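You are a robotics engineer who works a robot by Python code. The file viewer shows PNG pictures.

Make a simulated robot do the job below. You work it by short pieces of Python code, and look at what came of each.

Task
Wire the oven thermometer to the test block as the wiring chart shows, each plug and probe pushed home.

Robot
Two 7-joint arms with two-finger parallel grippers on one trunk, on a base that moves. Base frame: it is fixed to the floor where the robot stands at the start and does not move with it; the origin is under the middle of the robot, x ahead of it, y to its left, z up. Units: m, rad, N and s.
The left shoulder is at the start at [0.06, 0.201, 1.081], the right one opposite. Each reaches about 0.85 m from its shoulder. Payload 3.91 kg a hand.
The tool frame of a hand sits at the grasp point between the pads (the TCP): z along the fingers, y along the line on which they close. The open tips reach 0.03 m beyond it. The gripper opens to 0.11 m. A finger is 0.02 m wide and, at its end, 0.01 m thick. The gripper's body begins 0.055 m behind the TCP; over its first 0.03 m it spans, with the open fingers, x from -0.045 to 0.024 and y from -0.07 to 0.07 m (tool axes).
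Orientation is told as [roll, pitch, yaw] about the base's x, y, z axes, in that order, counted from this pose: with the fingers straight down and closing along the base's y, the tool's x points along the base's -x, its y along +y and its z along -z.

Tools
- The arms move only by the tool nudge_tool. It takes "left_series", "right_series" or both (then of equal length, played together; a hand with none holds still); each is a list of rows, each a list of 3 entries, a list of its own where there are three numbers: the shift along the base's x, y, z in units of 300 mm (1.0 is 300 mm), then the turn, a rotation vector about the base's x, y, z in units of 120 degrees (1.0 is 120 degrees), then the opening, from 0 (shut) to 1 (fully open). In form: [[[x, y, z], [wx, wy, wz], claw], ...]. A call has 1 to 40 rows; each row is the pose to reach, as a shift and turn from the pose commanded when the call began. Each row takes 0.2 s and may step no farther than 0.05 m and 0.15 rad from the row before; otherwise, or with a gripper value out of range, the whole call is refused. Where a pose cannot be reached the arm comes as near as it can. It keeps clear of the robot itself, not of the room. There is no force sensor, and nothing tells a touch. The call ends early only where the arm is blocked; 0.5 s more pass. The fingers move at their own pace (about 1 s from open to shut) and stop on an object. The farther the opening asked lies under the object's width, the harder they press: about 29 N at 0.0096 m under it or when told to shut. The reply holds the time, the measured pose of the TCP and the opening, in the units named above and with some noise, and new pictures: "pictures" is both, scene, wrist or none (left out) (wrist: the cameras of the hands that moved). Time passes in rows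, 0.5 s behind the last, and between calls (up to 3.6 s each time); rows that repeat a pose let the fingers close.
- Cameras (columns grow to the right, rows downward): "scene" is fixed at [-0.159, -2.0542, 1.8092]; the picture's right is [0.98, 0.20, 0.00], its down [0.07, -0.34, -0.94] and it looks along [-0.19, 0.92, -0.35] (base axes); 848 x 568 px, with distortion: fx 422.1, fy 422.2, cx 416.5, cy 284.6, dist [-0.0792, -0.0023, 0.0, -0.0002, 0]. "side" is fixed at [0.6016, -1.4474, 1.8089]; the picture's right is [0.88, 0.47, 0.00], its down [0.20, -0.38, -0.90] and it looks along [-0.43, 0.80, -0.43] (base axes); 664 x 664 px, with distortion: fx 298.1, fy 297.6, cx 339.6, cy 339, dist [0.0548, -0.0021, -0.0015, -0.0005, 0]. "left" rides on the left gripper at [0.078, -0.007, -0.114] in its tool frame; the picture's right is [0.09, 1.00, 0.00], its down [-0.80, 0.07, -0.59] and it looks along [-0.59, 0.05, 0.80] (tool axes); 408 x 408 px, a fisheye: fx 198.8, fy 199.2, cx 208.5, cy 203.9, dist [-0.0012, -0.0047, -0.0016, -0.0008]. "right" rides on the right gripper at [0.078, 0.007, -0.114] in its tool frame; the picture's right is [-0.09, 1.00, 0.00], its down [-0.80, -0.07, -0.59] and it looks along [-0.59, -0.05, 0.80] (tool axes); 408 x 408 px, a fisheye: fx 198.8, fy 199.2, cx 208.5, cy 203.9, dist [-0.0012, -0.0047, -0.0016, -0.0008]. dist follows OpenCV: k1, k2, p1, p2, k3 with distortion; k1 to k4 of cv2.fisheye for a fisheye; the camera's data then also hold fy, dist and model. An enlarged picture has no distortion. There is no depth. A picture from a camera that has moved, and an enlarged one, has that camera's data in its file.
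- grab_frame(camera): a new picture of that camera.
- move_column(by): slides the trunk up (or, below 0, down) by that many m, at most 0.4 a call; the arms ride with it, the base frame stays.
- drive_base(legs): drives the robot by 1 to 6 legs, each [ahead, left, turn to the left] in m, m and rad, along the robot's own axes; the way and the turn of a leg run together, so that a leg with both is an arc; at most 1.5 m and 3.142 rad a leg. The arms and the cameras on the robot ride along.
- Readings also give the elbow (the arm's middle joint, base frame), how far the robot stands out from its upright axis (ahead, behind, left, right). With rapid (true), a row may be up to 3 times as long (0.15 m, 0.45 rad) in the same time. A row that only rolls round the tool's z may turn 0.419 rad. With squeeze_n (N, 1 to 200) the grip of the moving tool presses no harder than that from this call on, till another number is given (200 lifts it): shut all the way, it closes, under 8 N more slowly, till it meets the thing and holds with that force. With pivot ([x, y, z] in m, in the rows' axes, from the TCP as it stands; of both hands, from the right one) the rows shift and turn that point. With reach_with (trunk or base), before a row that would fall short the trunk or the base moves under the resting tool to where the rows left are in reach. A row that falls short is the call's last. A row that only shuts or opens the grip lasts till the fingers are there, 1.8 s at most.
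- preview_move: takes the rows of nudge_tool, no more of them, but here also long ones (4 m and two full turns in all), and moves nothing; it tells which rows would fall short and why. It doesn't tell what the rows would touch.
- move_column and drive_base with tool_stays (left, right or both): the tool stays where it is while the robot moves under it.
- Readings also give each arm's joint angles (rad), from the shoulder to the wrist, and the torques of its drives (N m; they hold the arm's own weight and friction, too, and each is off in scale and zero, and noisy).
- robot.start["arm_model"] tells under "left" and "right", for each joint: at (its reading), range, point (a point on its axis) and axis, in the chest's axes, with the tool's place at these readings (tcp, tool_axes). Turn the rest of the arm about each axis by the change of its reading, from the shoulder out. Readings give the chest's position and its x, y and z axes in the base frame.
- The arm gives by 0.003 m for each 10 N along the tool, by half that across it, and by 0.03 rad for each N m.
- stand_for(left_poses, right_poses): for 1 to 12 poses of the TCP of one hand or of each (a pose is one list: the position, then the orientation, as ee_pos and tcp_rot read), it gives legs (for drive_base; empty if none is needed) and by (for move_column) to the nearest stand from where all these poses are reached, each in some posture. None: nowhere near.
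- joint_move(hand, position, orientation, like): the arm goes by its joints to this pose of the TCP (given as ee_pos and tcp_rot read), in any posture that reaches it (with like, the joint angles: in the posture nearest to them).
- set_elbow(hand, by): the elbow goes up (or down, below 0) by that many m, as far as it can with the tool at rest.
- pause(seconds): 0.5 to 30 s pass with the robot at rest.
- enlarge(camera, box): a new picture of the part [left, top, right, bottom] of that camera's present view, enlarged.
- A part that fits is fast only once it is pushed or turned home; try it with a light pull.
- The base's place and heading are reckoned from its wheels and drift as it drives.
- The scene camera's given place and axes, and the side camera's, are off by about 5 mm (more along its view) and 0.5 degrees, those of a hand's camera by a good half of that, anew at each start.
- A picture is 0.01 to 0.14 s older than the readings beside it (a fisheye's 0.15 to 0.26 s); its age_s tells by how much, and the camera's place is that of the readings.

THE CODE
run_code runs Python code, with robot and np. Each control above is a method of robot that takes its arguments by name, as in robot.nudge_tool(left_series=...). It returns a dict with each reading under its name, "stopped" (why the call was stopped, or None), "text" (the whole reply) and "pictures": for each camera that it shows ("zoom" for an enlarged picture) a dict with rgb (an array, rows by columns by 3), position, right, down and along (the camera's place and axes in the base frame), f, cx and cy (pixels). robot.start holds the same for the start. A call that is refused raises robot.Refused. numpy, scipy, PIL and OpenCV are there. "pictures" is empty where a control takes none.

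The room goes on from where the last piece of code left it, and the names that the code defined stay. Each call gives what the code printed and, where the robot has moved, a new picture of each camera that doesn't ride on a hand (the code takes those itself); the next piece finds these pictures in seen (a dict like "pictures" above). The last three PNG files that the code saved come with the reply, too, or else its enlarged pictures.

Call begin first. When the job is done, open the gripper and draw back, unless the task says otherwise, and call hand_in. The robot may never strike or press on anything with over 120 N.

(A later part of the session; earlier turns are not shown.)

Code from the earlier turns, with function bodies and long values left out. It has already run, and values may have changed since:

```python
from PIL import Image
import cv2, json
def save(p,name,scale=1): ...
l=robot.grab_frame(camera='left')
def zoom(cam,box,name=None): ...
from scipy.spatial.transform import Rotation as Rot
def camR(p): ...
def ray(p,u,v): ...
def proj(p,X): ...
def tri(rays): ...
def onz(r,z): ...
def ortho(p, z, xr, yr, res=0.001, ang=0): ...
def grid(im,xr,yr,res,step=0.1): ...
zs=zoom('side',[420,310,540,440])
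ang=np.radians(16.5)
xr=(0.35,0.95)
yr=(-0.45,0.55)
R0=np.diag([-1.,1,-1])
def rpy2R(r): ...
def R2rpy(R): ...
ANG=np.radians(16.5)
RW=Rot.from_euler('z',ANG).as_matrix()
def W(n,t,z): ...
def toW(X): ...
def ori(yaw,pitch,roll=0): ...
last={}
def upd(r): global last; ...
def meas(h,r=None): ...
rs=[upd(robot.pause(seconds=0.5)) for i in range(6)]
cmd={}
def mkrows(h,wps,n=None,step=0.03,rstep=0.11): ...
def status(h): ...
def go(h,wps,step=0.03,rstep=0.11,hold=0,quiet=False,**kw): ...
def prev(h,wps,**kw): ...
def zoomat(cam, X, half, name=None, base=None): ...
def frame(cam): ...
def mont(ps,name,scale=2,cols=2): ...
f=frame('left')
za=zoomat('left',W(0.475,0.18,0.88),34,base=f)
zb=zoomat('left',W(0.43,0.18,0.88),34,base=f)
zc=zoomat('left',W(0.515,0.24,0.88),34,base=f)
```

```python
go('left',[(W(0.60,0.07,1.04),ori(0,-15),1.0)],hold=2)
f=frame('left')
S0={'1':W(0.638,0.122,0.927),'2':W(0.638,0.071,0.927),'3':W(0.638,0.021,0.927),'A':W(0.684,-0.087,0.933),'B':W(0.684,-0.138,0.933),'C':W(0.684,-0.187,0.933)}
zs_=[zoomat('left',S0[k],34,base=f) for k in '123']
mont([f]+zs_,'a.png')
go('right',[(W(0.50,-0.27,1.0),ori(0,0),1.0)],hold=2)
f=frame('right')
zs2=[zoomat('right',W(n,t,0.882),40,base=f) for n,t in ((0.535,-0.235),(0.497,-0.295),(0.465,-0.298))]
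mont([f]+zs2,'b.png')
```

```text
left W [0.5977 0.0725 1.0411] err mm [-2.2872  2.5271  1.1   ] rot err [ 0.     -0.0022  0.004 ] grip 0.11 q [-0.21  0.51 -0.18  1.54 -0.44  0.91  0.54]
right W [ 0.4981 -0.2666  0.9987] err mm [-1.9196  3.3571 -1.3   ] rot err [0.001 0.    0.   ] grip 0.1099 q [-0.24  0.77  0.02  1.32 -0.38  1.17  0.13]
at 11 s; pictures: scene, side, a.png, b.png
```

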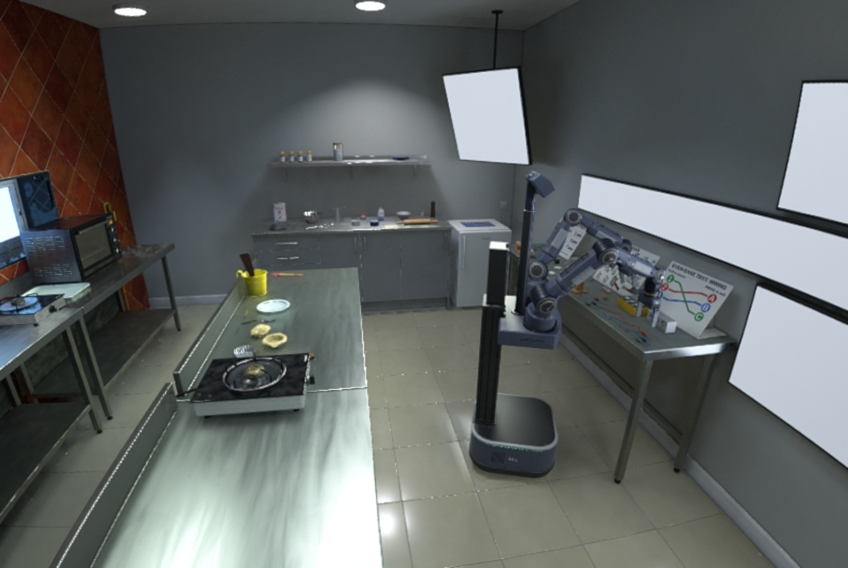

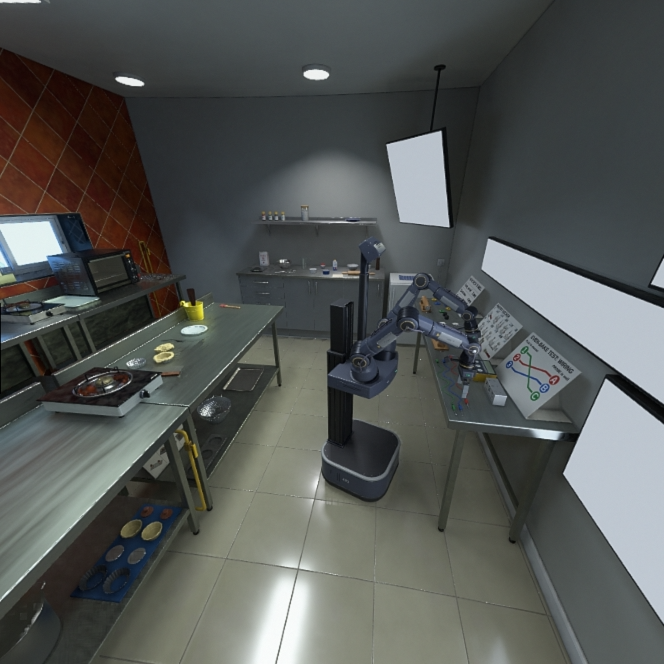

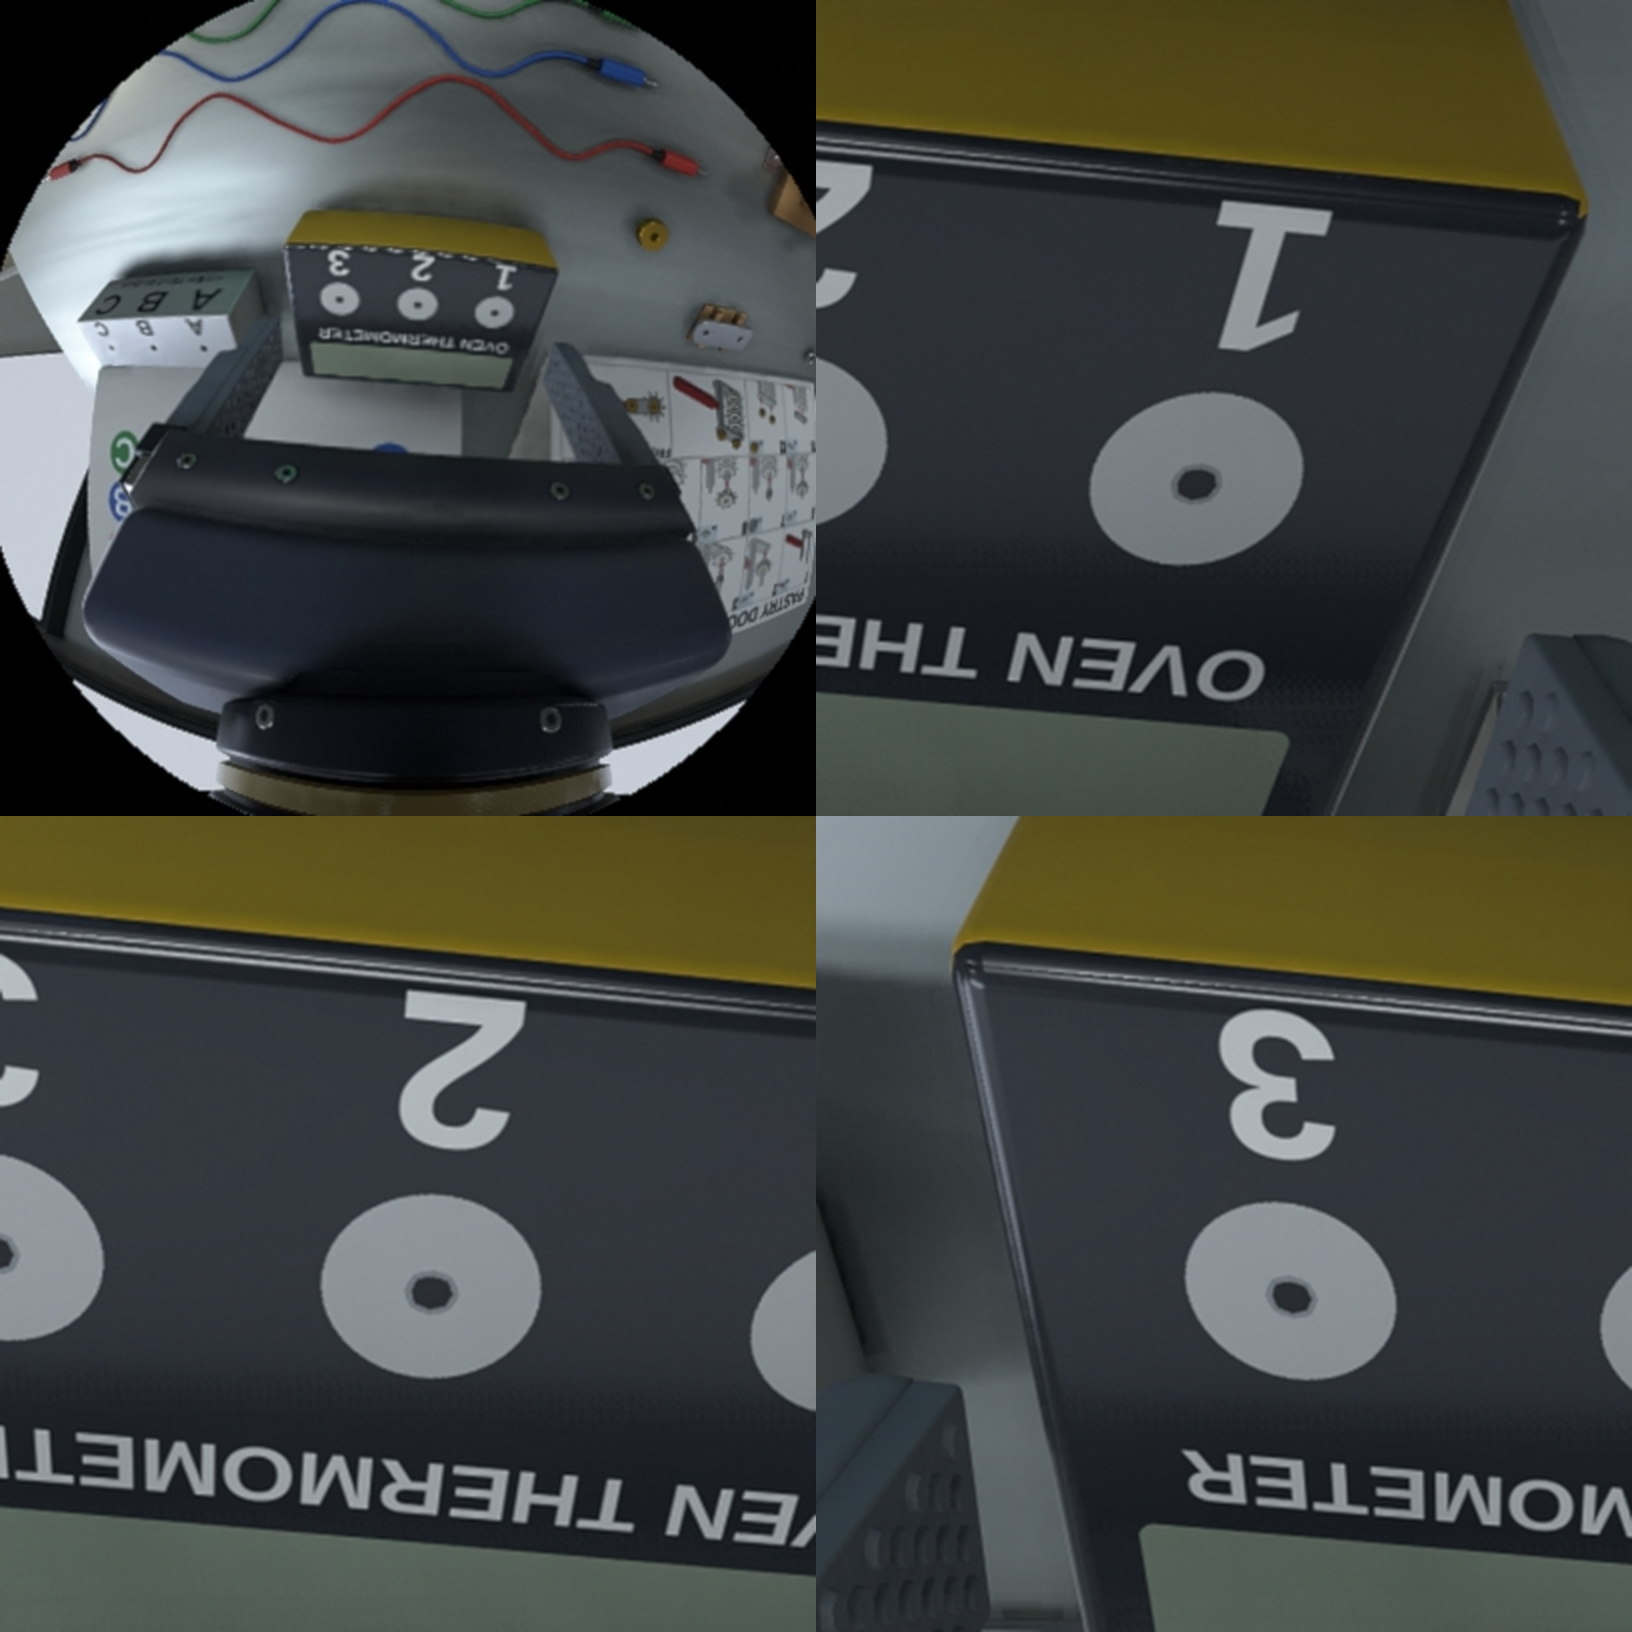

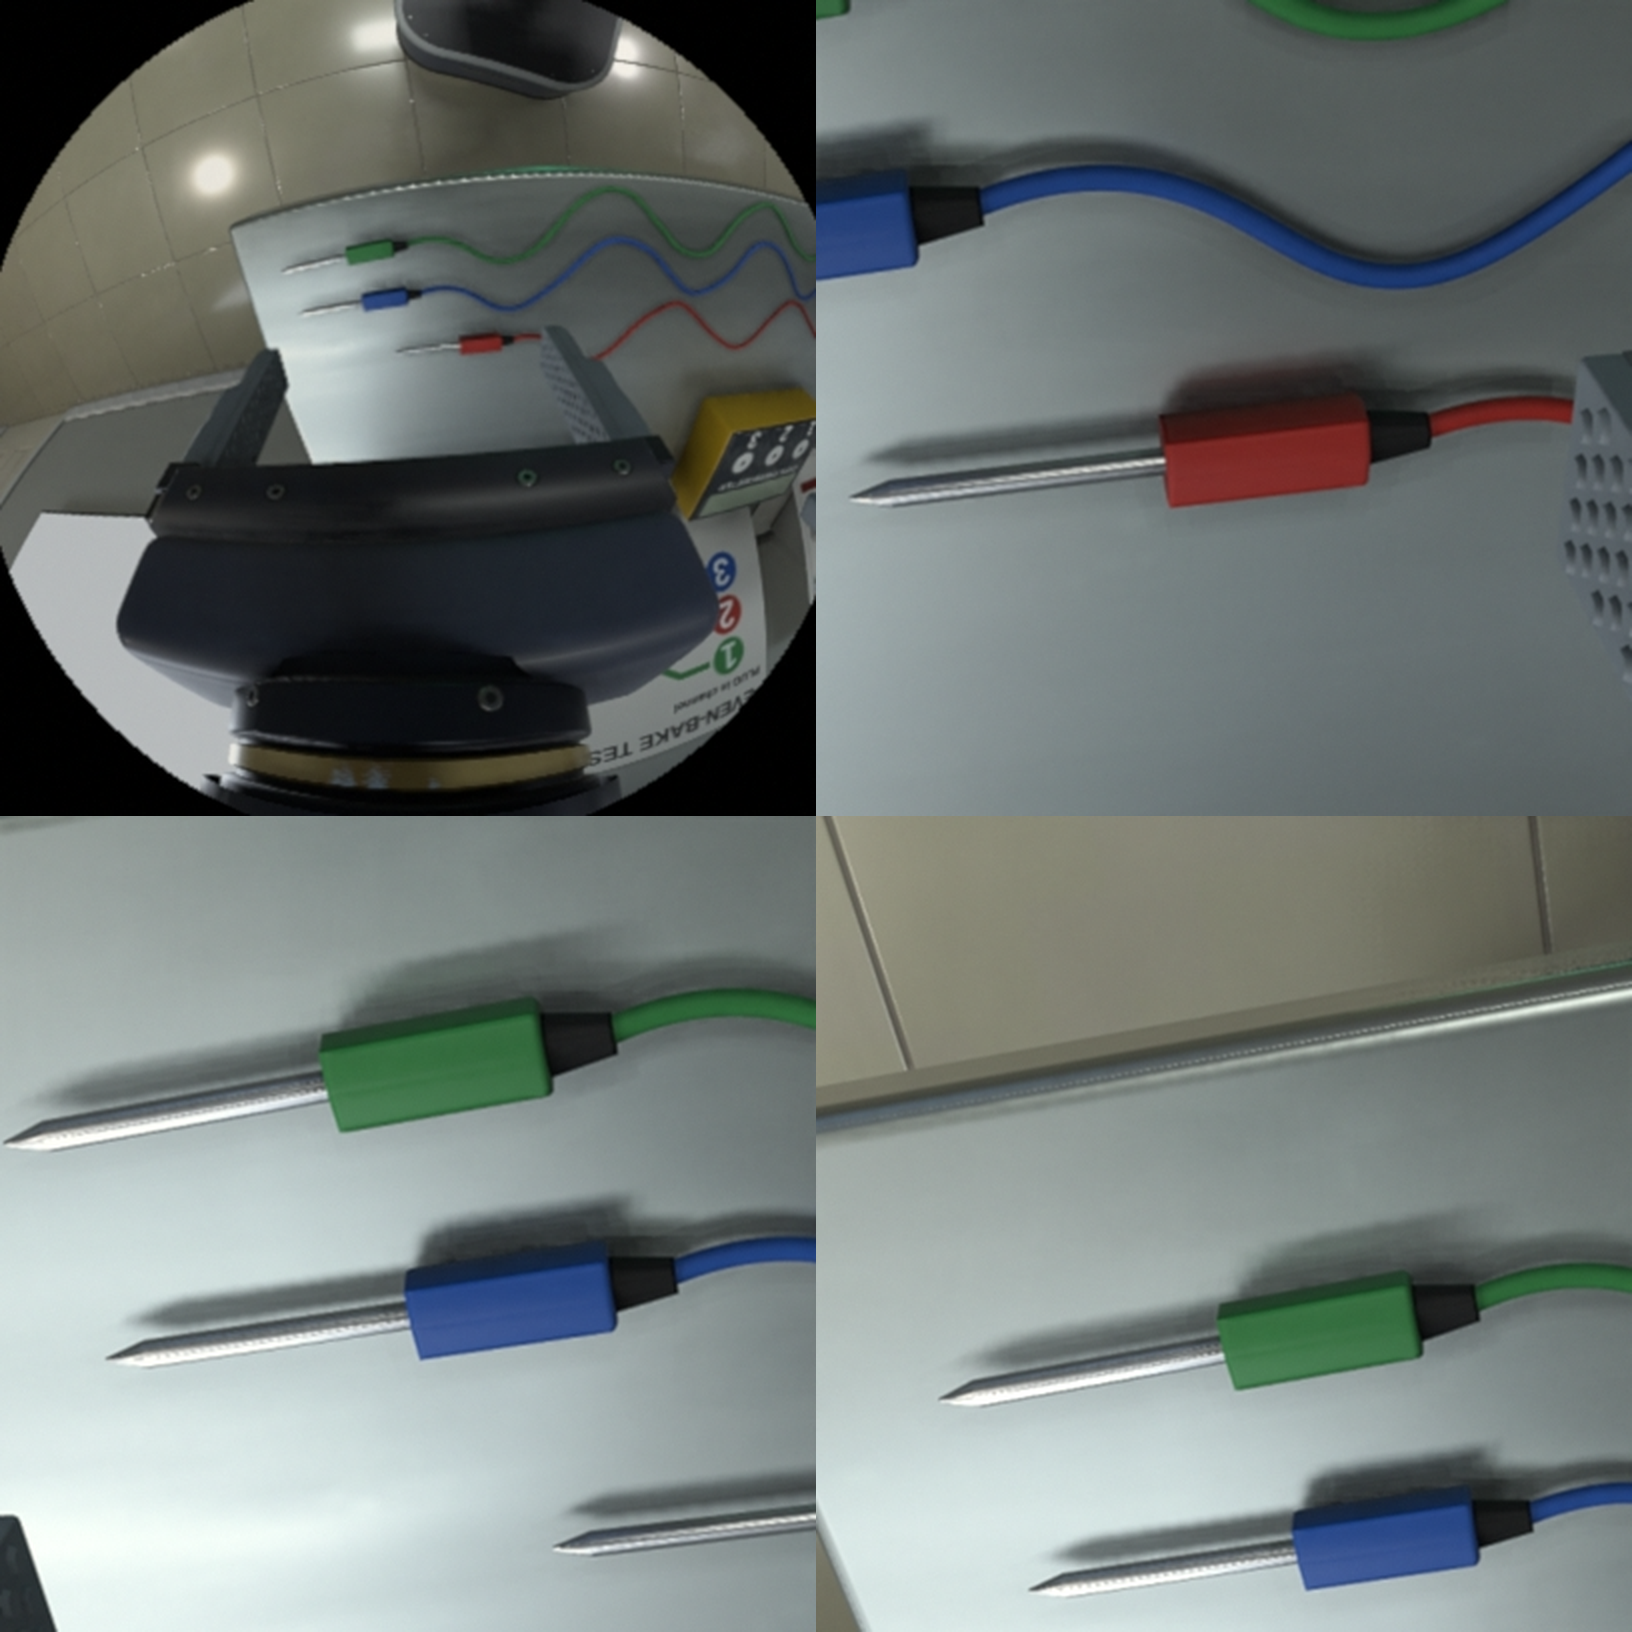

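```python
upd(robot.pause(seconds=1)); status('left'); status('right')
def darkblob(z,guess,rad=40,show=False):
    g=cv2.cvtColor(z['rgb'],cv2.COLOR_RGB2GRAY).astype(float)
    g=cv2.GaussianBlur(g,(0,0),0.7)
    bg=cv2.morphologyEx(g,cv2.MORPH_CLOSE,cv2.getStructuringElement(cv2.MORPH_ELLIPSE,(41,41)))
    d=(bg-g)/np.maximum(bg,30)
    n,lab,st,cen=cv2.connectedComponentsWithStats((d>0.35).astype(np.uint8))
    best=None
    for i in range(1,n):
        a=st[i,4]; w,h=st[i,2],st[i,3]
        if a<25 or a>1500 or a/(w*h)<0.55 or max(w,h)/min(w,h)>3.2: continue
        dist=np.linalg.norm(cen[i]-guess)
        if dist<rad and (best is None or dist<best[0]): best=(dist,cen[i],a)
    return None if best is None else best[1]
p0=cmd['left'][0].copy()
for dlt in [(0,0,0),(1,0,0),(2,0,0),(2,1,0),(2,2,0),(0,0,0),(0,0,-5),(0,0,0)]:
    go('left',[(p0+W(*dlt)/1000,None,None)],hold=2,quiet=True)
    z=zoomat('left',S0['2'],34); c=darkblob(z,proj(z,S0['2']))
    print(dlt,toW(meas('left')[0]-p0)*1000,c,toW(onz(ray(z,*c),0.927))*1000,last['chest position'])
```

```text
left W [0.5976 0.0729 1.0411] err mm [-2.3938  2.8715  1.1   ] rot err [ 0.     -0.0022  0.004 ] grip 0.11 q [-0.21  0.5  -0.18  1.54 -0.44  0.9   0.54]
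right W [ 0.4981 -0.2665  0.9985] err mm [-1.8912  3.453  -1.5   ] rot err [0.001 0.004 0.   ] grip 0.1099 q [-0.24  0.77  0.02  1.32 -0.38  1.17  0.13]
(0, 0, 0) [-2.3938  2.8715  1.2   ] [223.2143 232.1179] [641.5417  74.9581 927.    ] [0.0029, 0.0004, 1.0805]
(1, 0, 0) [-1.5129  0.2118  1.7   ] [221.4371 228.1189] [641.1651  74.7735 927.    ] [0.003, 0.0004, 1.0805]
(2, 0, 0) [1.2463 0.0203 2.    ] [217.8746 231.0906] [641.0196  74.4995 927.    ] [0.003, 0.0004, 1.0805]
(2, 1, 0) [1.1504 0.0487 1.9   ] [217.6424 231.9965] [641.1801  74.5197 927.    ] [0.003, 0.0004, 1.0805]
(2, 2, 0) [-0.5791  1.6039  1.1   ] [216.9053 230.8456] [641.6666  74.4739 927.    ] [0.0029, 0.0004, 1.0805]
(0, 0, 0) [-2.454   0.9078  0.4   ] [214.8646 224.3056] [640.2198  73.5065 927.    ] [0.003, 0.0004, 1.0805]
(0, 0, -5) [-2.3084  0.3432 -3.7   ] [221.7069 231.6621] [641.8815  74.7861 927.    ] [0.0029, 0.0004, 1.0805]
(0, 0, 0) [-1.559 -0.296  0.   ] [214.0638 238.1312] [642.8826  73.7331 927.    ] [0.003, 0.0004, 1.0805]
at 17 s; pictures: scene, side, 055_zoom.png, 058_zoom.png, 061_zoom.png
```

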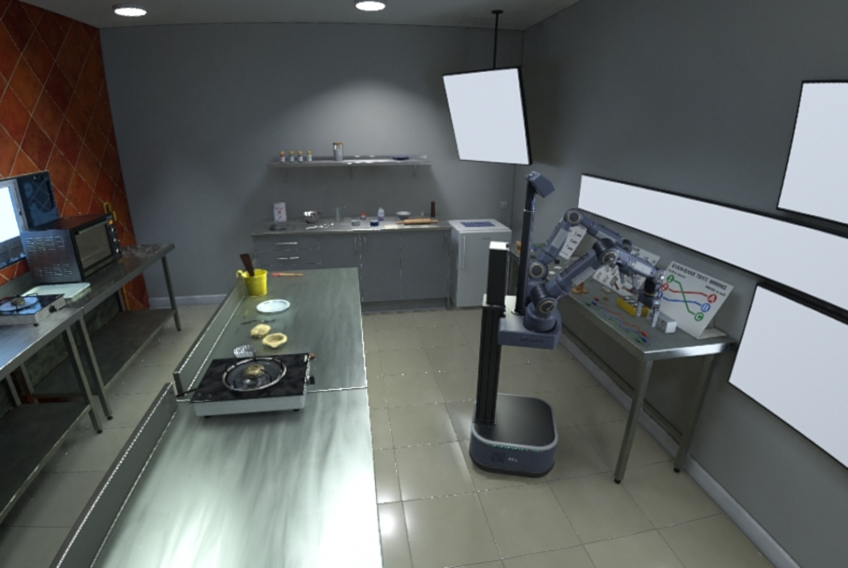

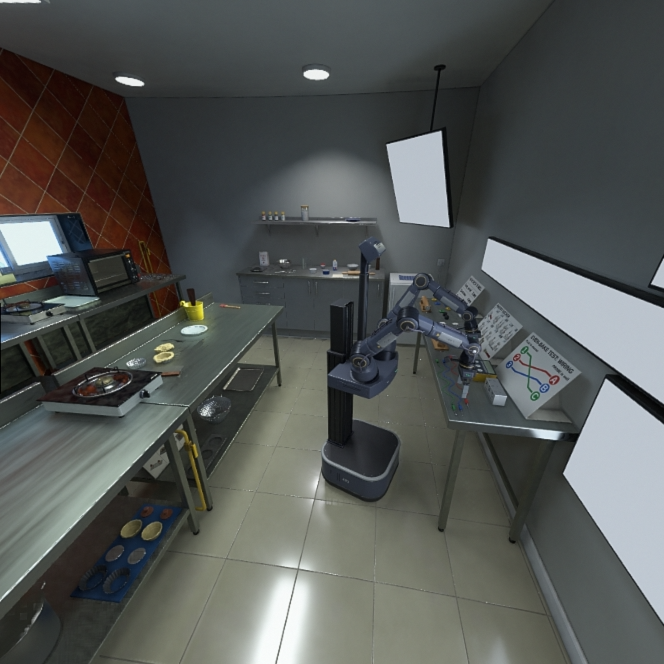

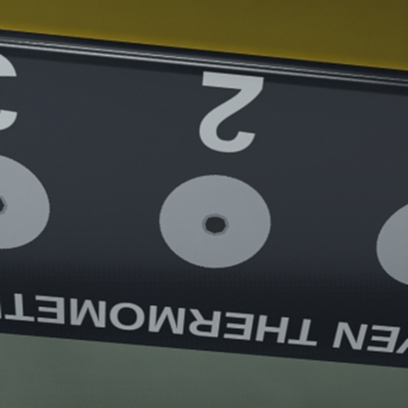

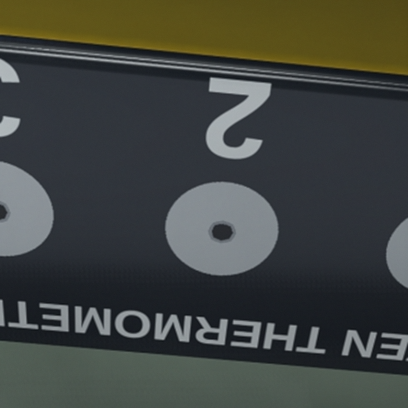

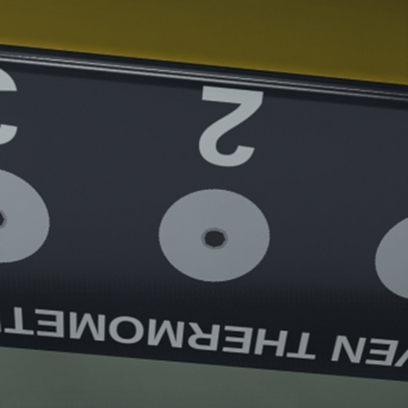

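```python
def probe_line(tag):
    z=zoomat('left',S0['2'],34); c=darkblob(z,proj(z,S0['2']))
    print(tag,toW(meas('left')[0]-p0)*1000,np.array(last['left_tcp_rot']),toW(onz(ray(z,*c),0.927))[:2]*1000,np.array(last['left_joint angles']),last['t'])
for i in range(5):
    go('left',[(p0,None,None)],hold=8,quiet=True); probe_line('hold')
for i in range(2):
    upd(robot.pause(seconds=1.5)); probe_line('pause')
for dlt in [(1,0,0),(2,0,0),(3,0,0),(3,1,0),(3,2,0),(3,3,0),(0,0,0),(0,0,-5),(0,0,0)]:
    go('left',[(p0+W(*dlt)/1000,None,None)],hold=6,quiet=True); probe_line(dlt)
save(frame('left'),'a.png')
```

```text
hold [-1.5306 -0.2001 -0.1   ] [ 0.    -0.264  0.292] [642.8771  73.8568] [-0.211  0.506 -0.183  1.538 -0.438  0.904  0.545] 19.2
hold [-1.5306 -0.2001 -0.1   ] [ 0.    -0.264  0.292] [642.9095  73.841 ] [-0.211  0.506 -0.183  1.538 -0.438  0.904  0.545] 21.1
hold [-1.5306 -0.2001 -0.1   ] [ 0.    -0.264  0.292] [642.8834  73.8484] [-0.211  0.506 -0.183  1.538 -0.438  0.904  0.545] 23.0
hold [-1.5306 -0.2001 -0.1   ] [ 0.    -0.264  0.292] [642.8674  73.8475] [-0.211  0.506 -0.183  1.538 -0.438  0.904  0.545] 24.9
hold [-1.5306 -0.2001 -0.1   ] [ 0.    -0.264  0.292] [642.9165  73.8579] [-0.211  0.506 -0.183  1.538 -0.438  0.904  0.545] 26.8
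pause [-1.5306 -0.2001 -0.1   ] [ 0.    -0.264  0.292] [642.8914  73.8499] [-0.211  0.506 -0.183  1.538 -0.438  0.904  0.545] 28.3
pause [-1.5306 -0.2001 -0.1   ] [ 0.    -0.264  0.292] [642.8848  73.8566] [-0.211  0.506 -0.183  1.538 -0.438  0.904  0.545] 29.8
(1, 0, 0) [-0.9199  0.4533  0.8   ] [ 0.    -0.264  0.292] [641.2247  74.1018] [-0.209  0.508 -0.182  1.532 -0.436  0.909  0.543] 31.3
(2, 0, 0) [0.4509 0.1516 0.8   ] [ 0.    -0.264  0.292] [642.1296  74.7305] [-0.208  0.51  -0.182  1.527 -0.436  0.911  0.541] 32.8
(3, 0, 0) [0.3797 1.3199 1.5   ] [ 0.    -0.264  0.292] [640.8398  73.603 ] [-0.206  0.51  -0.182  1.527 -0.435  0.911  0.538] 34.3
(3, 1, 0) [0.3797 1.3199 1.5   ] [ 0.    -0.264  0.292] [640.8401  73.6032] [-0.206  0.51  -0.182  1.527 -0.435  0.911  0.538] 35.8
(3, 2, 0) [0.4152 2.1438 1.3   ] [ 0.    -0.264  0.292] [641.9751  74.4867] [-0.204  0.508 -0.182  1.527 -0.435  0.911  0.536] 37.3
(3, 3, 0) [1.2354 3.1523 0.5   ] [ 0.    -0.264  0.292] [640.5967  74.7658] [-0.202  0.508 -0.182  1.529 -0.435  0.909  0.532] 38.8
(0, 0, 0) [-2.6778  1.9127  2.2   ] [ 0.    -0.264  0.292] [641.225   74.1344] [-0.208  0.506 -0.183  1.534 -0.436  0.908  0.539] 40.3
(0, 0, -5) [-1.7367  1.2168 -2.4   ] [ 0.    -0.264  0.292] [639.1043  74.2806] [-0.206  0.51  -0.185  1.539 -0.438  0.897  0.543] 41.8
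(0, 0, 0) [-2.4608 -2.6362  2.    ] [ 0.    -0.264  0.292] [640.2734  74.346 ] [-0.211  0.508 -0.183  1.532 -0.436  0.909  0.545] 43.3
at 43 s; pictures: scene, side, a.png
```

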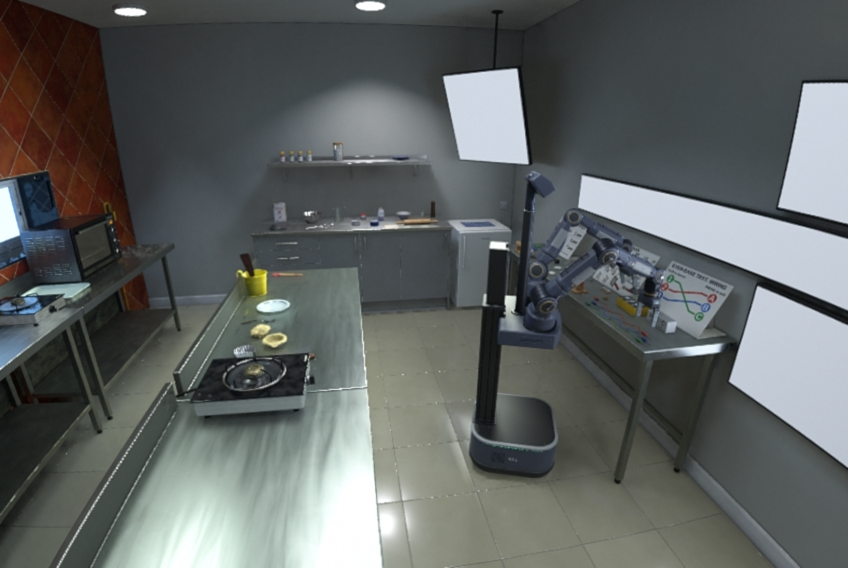

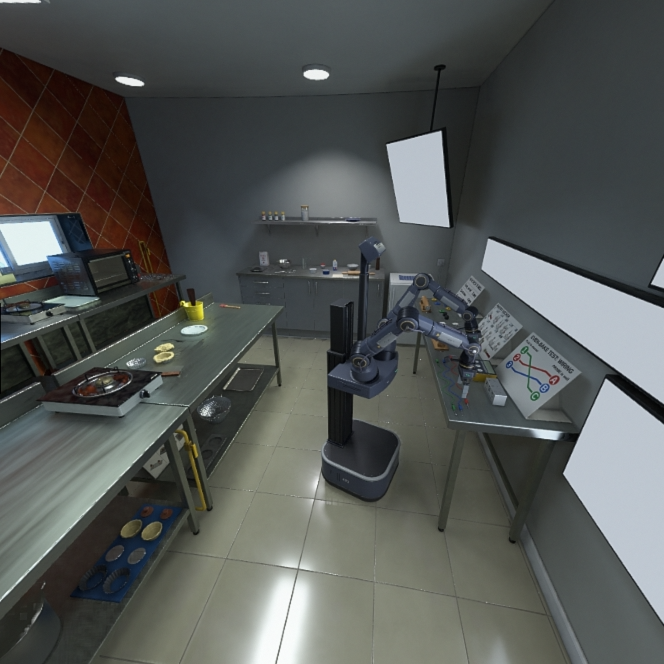

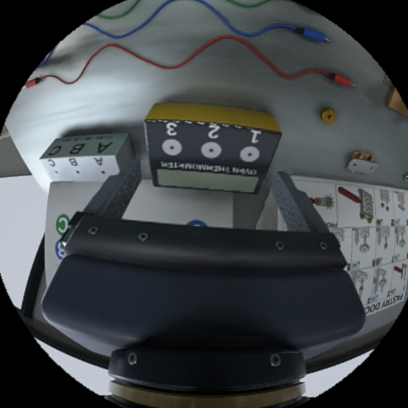

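```python
Rfix=camR(frame('left'))
def truepos():
    z=zoom('left',[155,95,265,205])
    cs=[darkblob(z,proj(z,S0[k]+W(0.003,0.003,0)),rad=25) for k in '123']
    zz=dict(z); zz['right'],zz['down'],zz['along']=Rfix.T
    rays=[(S0[k],ray(zz,*c)[1]) for k,c in zip('123',cs)]
    return toW(tri(rays)[0])*1000
go('left',[(p0,None,None)],hold=1,quiet=True); T0=truepos()
def tst(dlt,**kw):
    go('left',[(p0+W(*dlt)/1000,None,None)],quiet=True,**kw); a=truepos()-T0
    upd(robot.pause(seconds=0.6)); b=truepos()-T0
    print(dlt,'true',np.round(a,1),np.round(b,1),'read',np.round(toW(meas('left')[0]-p0)*1000,1),np.array(last['left_joint angles']))
for d in [(0,0,-2),(0,0,-4),(0,0,-6),(0,0,-8),(0,0,-10),(0,0,0)]: tst(d)
print('slow')
for d in [(0,0,-10),(0,0,0),(0,0,-10),(0,0,0),(0,3,0),(0,0,0),(0,-3,0),(0,0,0),(3,0,0),(0,0,0),(-3,0,0),(0,0,0)]: tst(d,step=0.001)
save(frame('left'),'a.png')
```

```text
(0, 0, -2) true [-0.5  0.4 -0.7] [-0.8  1.2 -1.9] read [-1.5  1.2 -0.2] [-0.209  0.506 -0.183  1.539 -0.438  0.902  0.545]
(0, 0, -4) true [-1.6  1.3 -4.3] [-1.4  1.3 -4.7] read [-3.4  0.7 -3.9] [-0.209  0.508 -0.185  1.546 -0.44   0.894  0.546]
(0, 0, -6) true [-1.1  1.1 -5. ] [-1.3  1.3 -6.5] read [-2.8 -0.1 -4.8] [-0.208  0.511 -0.185  1.548 -0.44   0.888  0.546]
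(0, 0, -8) true [-1.1  1.1 -7.3] [-1.   1.3 -8.6] read [-1.5  0.5 -7.8] [-0.206  0.515 -0.187  1.55  -0.44   0.883  0.548]
(0, 0, -10) true [-0.7  1.1 -9.1] [ -0.9   1.3 -10.5] read [-1.8 -0.  -8.5] [-0.206  0.517 -0.187  1.552 -0.442  0.878  0.548]
(0, 0, 0) true [-0.1  2.6 -2.2] [ 0.4  2.  -0. ] read [-1.2  0.9  1.9] [-0.208  0.506 -0.183  1.532 -0.436  0.909  0.539]
slow
(0, 0, -10) true [-0.2  1.3 -9.7] [ -0.6   1.3 -10.7] read [-2.2  0.5 -8.5] [-0.206  0.518 -0.188  1.552 -0.44   0.878  0.548]
(0, 0, 0) true [-0.2  1.1 -1.2] [-0.5  1.1  0.3] read [-1.6  0.7  2.3] [-0.211  0.504 -0.185  1.536 -0.436  0.909  0.541]
(0, 0, -10) true [ 0.3  1.3 -8.6] [-0.5  1.4 -9.5] read [-1.  -0.4 -7.7] [-0.206  0.517 -0.188  1.55  -0.44   0.881  0.546]
(0, 0, 0) true [-1.2  0.2 -1.6] [-0.5  0.3 -1. ] read [-1.8 -0.2  1.8] [-0.213  0.508 -0.185  1.536 -0.436  0.906  0.543]
(0, 3, 0) true [-0.8  4.1 -0.6] [-0.7  4.8 -0.2] read [-2.5  4.3  2. ] [-0.206  0.499 -0.187  1.539 -0.435  0.906  0.534]
(0, 0, 0) true [-0.8  3.2 -0.2] [-0.7  2.5 -0. ] read [-2.1  1.8  1. ] [-0.209  0.503 -0.185  1.538 -0.435  0.908  0.539]
(0, -3, 0) true [0.4 0.1 0. ] [-0.3  0.1  0.5] read [-1.6 -1.   2.4] [-0.213  0.506 -0.185  1.532 -0.435  0.909  0.543]
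(0, 0, 0) true [-0.   1.2 -0.6] [0.3 1.2 0.5] read [-1.   0.1  1.5] [-0.211  0.506 -0.185  1.532 -0.435  0.911  0.539]
(3, 0, 0) true [ 2.   1.5 -0.1] [ 3.1  1.5 -0. ] read [1.2 0.5 1.3] [-0.206  0.513 -0.185  1.522 -0.431  0.911  0.534]
(0, 0, 0) true [ 1.   1.8 -0.1] [-0.3  2.  -1. ] read [-0.8  1.2  0.6] [-0.209  0.506 -0.187  1.536 -0.435  0.906  0.539]
(-3, 0, 0) true [-2.5  1.2  0.1] [-3.3  1.4 -0.6] read [-4.3 -0.4  2.1] [-0.215  0.499 -0.187  1.548 -0.438  0.902  0.546]
(0, 0, 0) true [-1.2  2.4 -0.2] [-0.7  1.7 -0.4] read [-1.6  0.   0.8] [-0.211  0.504 -0.187  1.538 -0.435  0.908  0.541]
at 74 s; pictures: scene, side, a.png
```

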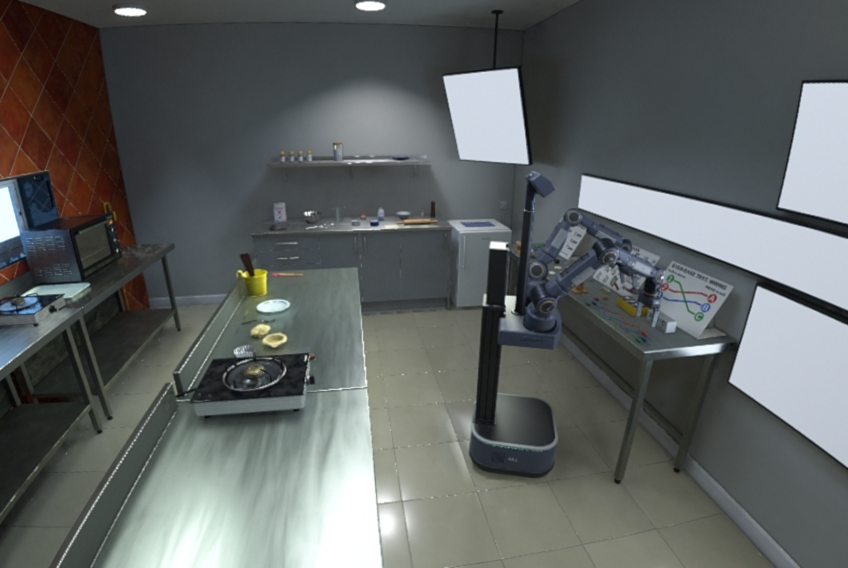

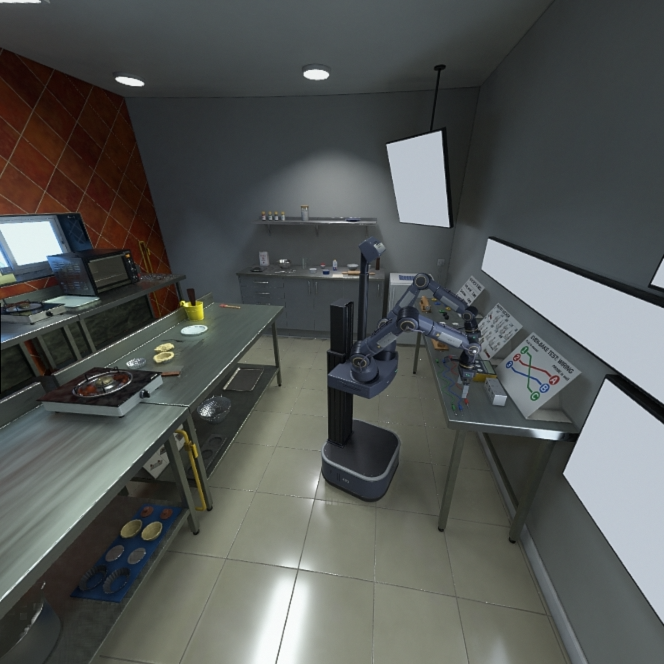

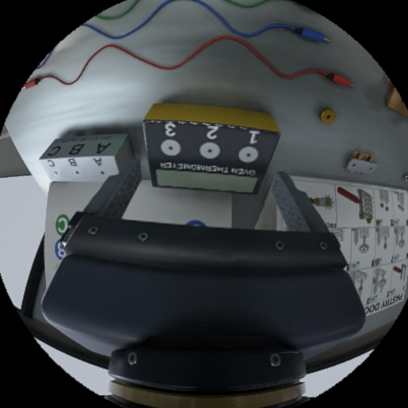

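```python
for k in S0: S0[k]=S0[k]+W(0.003,0.003,0)
obs=[]
def settle(s=0.6): return upd(robot.pause(seconds=s))
def collect(h,keys):
    settle(); f=frame(h); out=[]; ims=[]
    for k in keys:
        u,v=proj(f,S0[k])
        if v>222 or v<25 or u<35 or u>373: continue
        z=zoomat(h,S0[k],34,base=f); c=darkblob(z,proj(z,S0[k]),rad=50)
        im=z['rgb'].copy()
        if c is not None:
            o,d=ray(z,*c); out.append((k,camR(z).T@d)); cv2.circle(im,tuple(int(round(x)) for x in c),18,(255,0,0),1)
        ims.append(im)
    obs.append(dict(h=h,tcp=meas(h),cam=(np.array(f['position']),camR(f)),pts=out,cmd=(cmd[h][0].copy(),cmd[h][1].copy())))
    print(h,[k for k,_ in out]); return ims
go('right',[(W(0.40,-0.42,1.10),ori(0,0),1.0)])
ims=[]
ims+=collect('left','123ABC')
for p,y,pt in [((0.58,0.07,1.03),0,-45),((0.638,0.19,1.04),-90,-45),((0.62,0.10,1.04),-45,-10),((0.60,0.04,1.05),0,12),((0.58,-0.03,1.04),40,-15),((0.62,-0.137,1.04),0,-45)]:
    go('left',[(W(*p),ori(y,pt),1.0)],hold=1)
    ims+=collect('left','123ABC')
mont(ims,'a.png',scale=0.5,cols=7)
```

```text
right W [ 0.4005 -0.4196  1.101 ] err mm [0.5113 0.3681 1.    ] rot err [0.003 0.004 0.   ] grip 0.1099 q [-0.    0.42 -0.02  1.37 -0.35  1.36 -0.23]
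left ['1', '2', '3', 'A', 'B', 'C']
left W [0.5793 0.0704 1.032 ] err mm [-0.6605  0.356   2.    ] rot err [ 0.0049 -0.0016  0.003 ] grip 0.11 q [-0.84  0.53 -0.89  2.02 -1.44  0.18  1.69]
left ['1', '2', '3', 'A', 'B']
left W [0.6368 0.1914 1.043 ] err mm [-1.2093  1.4246  3.    ] rot err [-0.0006  0.0014  0.0064] grip 0.11 q [ 0.19  0.72 -0.59  1.1  -2.31 -1.54  1.06]
left ['1', '2', '3', 'B', 'C']
left W [0.6176 0.1005 1.0416] err mm [-2.4138  0.5362  1.6   ] rot err [ 0.0004 -0.0024  0.0028] grip 0.11 q [-0.59  0.83 -1.18  1.36 -2.54 -1.16  2.1 ]
left ['1', '2', '3']
left W [0.5982 0.0403 1.0496] err mm [-1.8302  0.2689 -0.4   ] rot err [0.0068 0.0026 0.0026] grip 0.11 q [-0.58  1.14 -1.4   1.02 -2.37 -1.72  3.  ]
left ['1', '2', '3', 'A', 'C']
left W [0.5921 0.0179 1.048 ] err mm [12.06   47.8823  8.    ] rot err [-0.1112  0.3129 -0.474 ] grip 0.11 q [-0.6   1.61 -2.22  1.17 -1.63 -2.02  3.  ]
left ['1', '2', '3', 'B', 'C']
left W [ 0.631  -0.0886  1.0467] err mm [11.0308 48.4302  6.7   ] rot err [ 0.3397  0.3102 -0.3549] grip 0.11 q [-0.9   1.7  -2.1   1.27 -1.63 -1.42  2.56]
left ['2', '3', 'A', 'B', 'C']
at 95 s; pictures: scene, side, a.png
```

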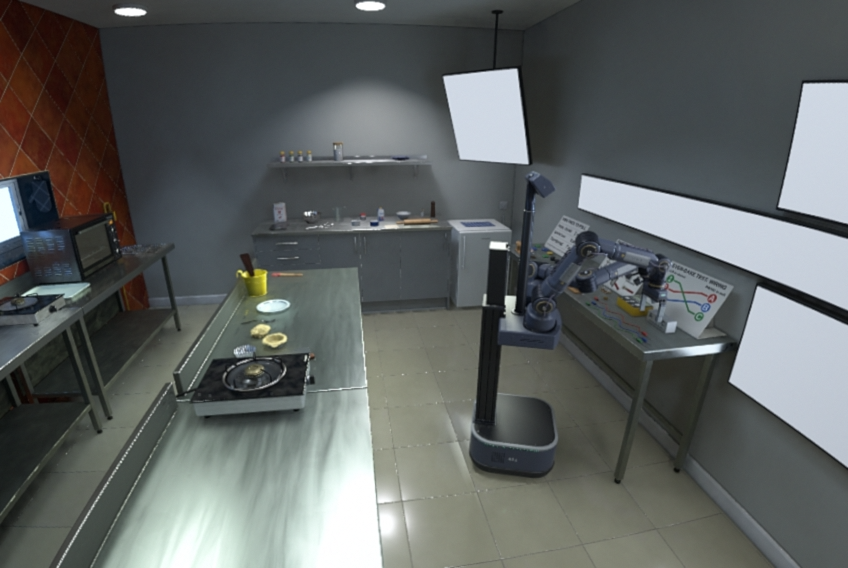

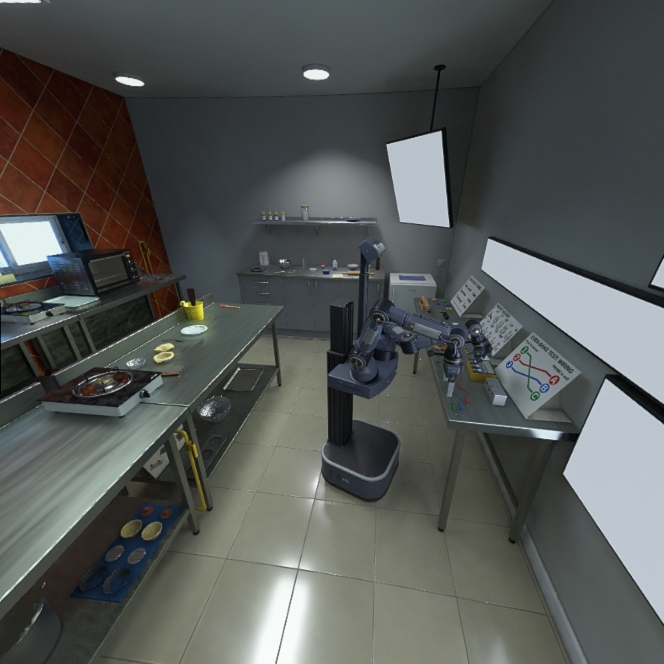

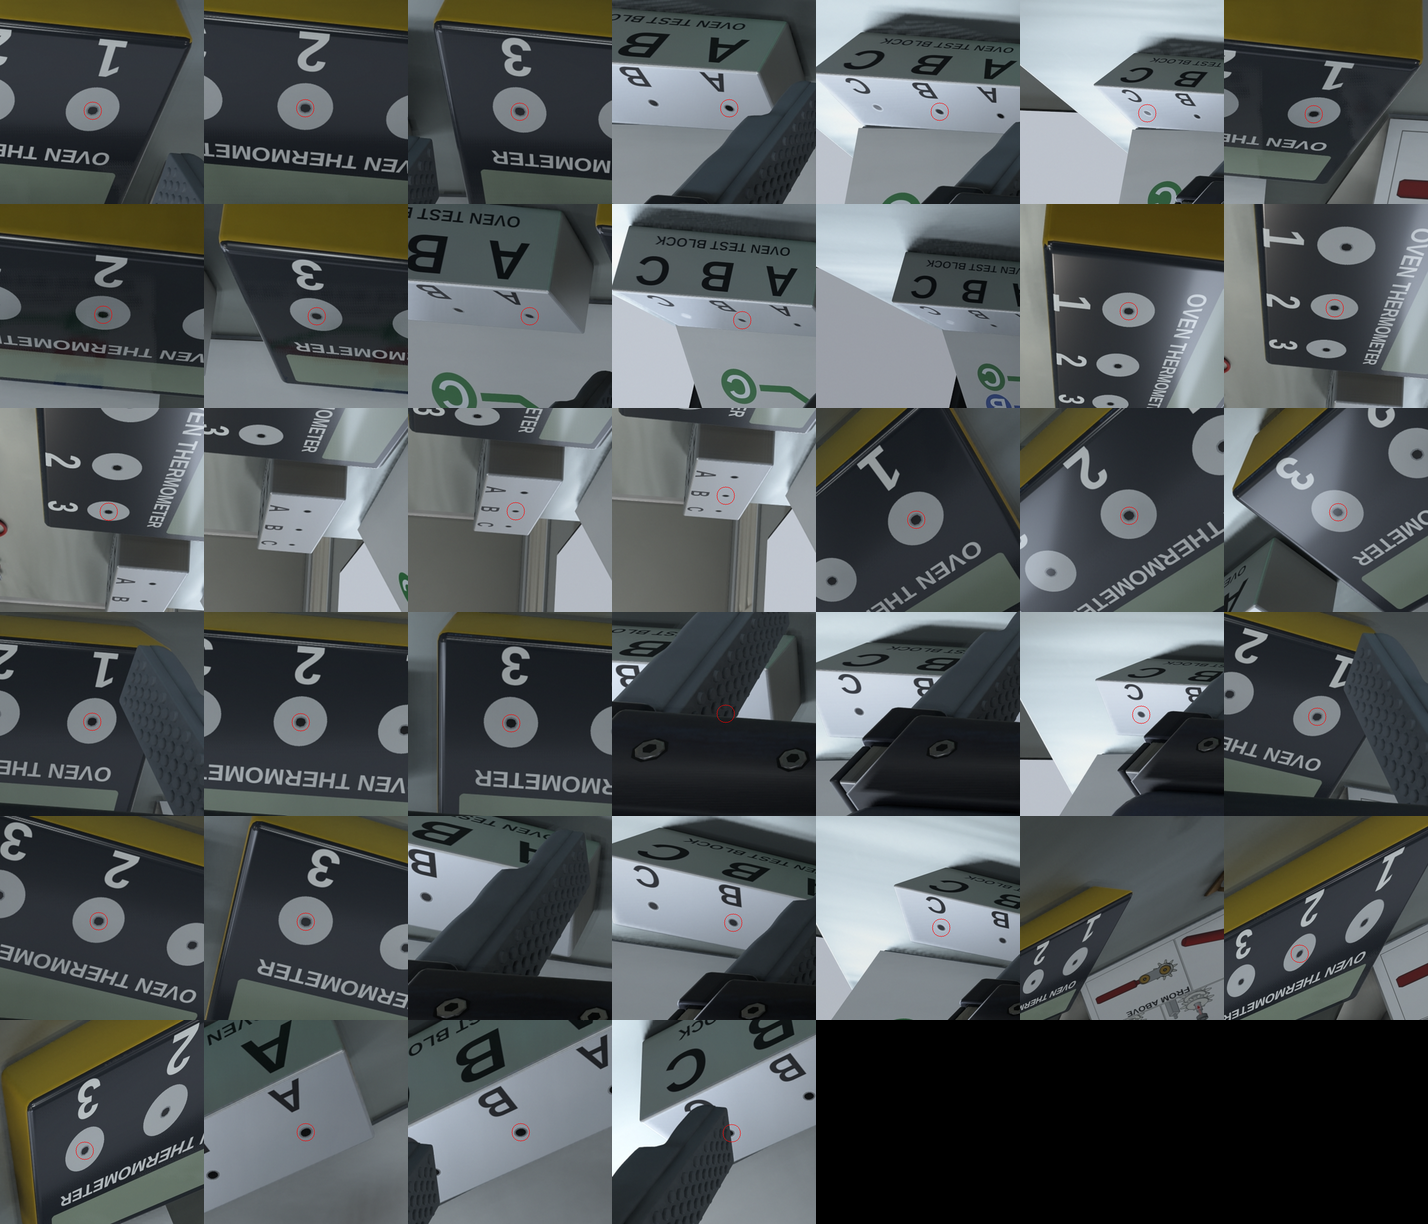

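```python
print(last['text']); print('elbow W',toW(last['left_elbow']))
zoom('scene',[500,200,700,360],'a.png')
zoom('side',[380,270,540,430],'b.png')
```

```text
t: 94.7
left_ee_pos: [0.63, 0.0944, 1.0468]
left_tcp_rot: [0.294, -0.397, -0.238]
left_grip_width: 0.11
left_joint angles: [-0.901, 1.705, -2.096, 1.272, -1.628, -1.415, 2.559]
left_joint torques: [-4.51, -12.44, -6.99, -0.25, -0.06, 0.48, 0.0]
left_elbow: [0.27, -0.0594, 1.1269]
right_ee_pos: [0.5023, -0.2895, 1.1007]
right_tcp_rot: [0.004, 0.005, 0.289]
right_grip_width: 0.1099
right_joint angles: [0.002, 0.415, -0.01, 1.37, -0.353, 1.367, -0.227]
right_joint torques: [-4.6, -12.06, 2.24, -6.31, 0.03, 0.0, -0.09]
right_elbow: [0.1951, -0.3096, 1.3703]
trunk travel left (down, up): [-0.525, 0.065]
robot x, y, heading: [-0.0008, 0.0018, -0.004]
stands out: [0.658, 0.287, 0.297, 0.372]
chest position: [0.0025, -0.0012, 1.0801]
chest axes: [[1.0, 0.0, -0.0023], [0.0, 1.0, 0.0011], [0.0023, -0.0011, 1.0]]
elbow W [ 0.242  -0.1336  1.1269]
at 95 s; pictures: a.png, b.png
```

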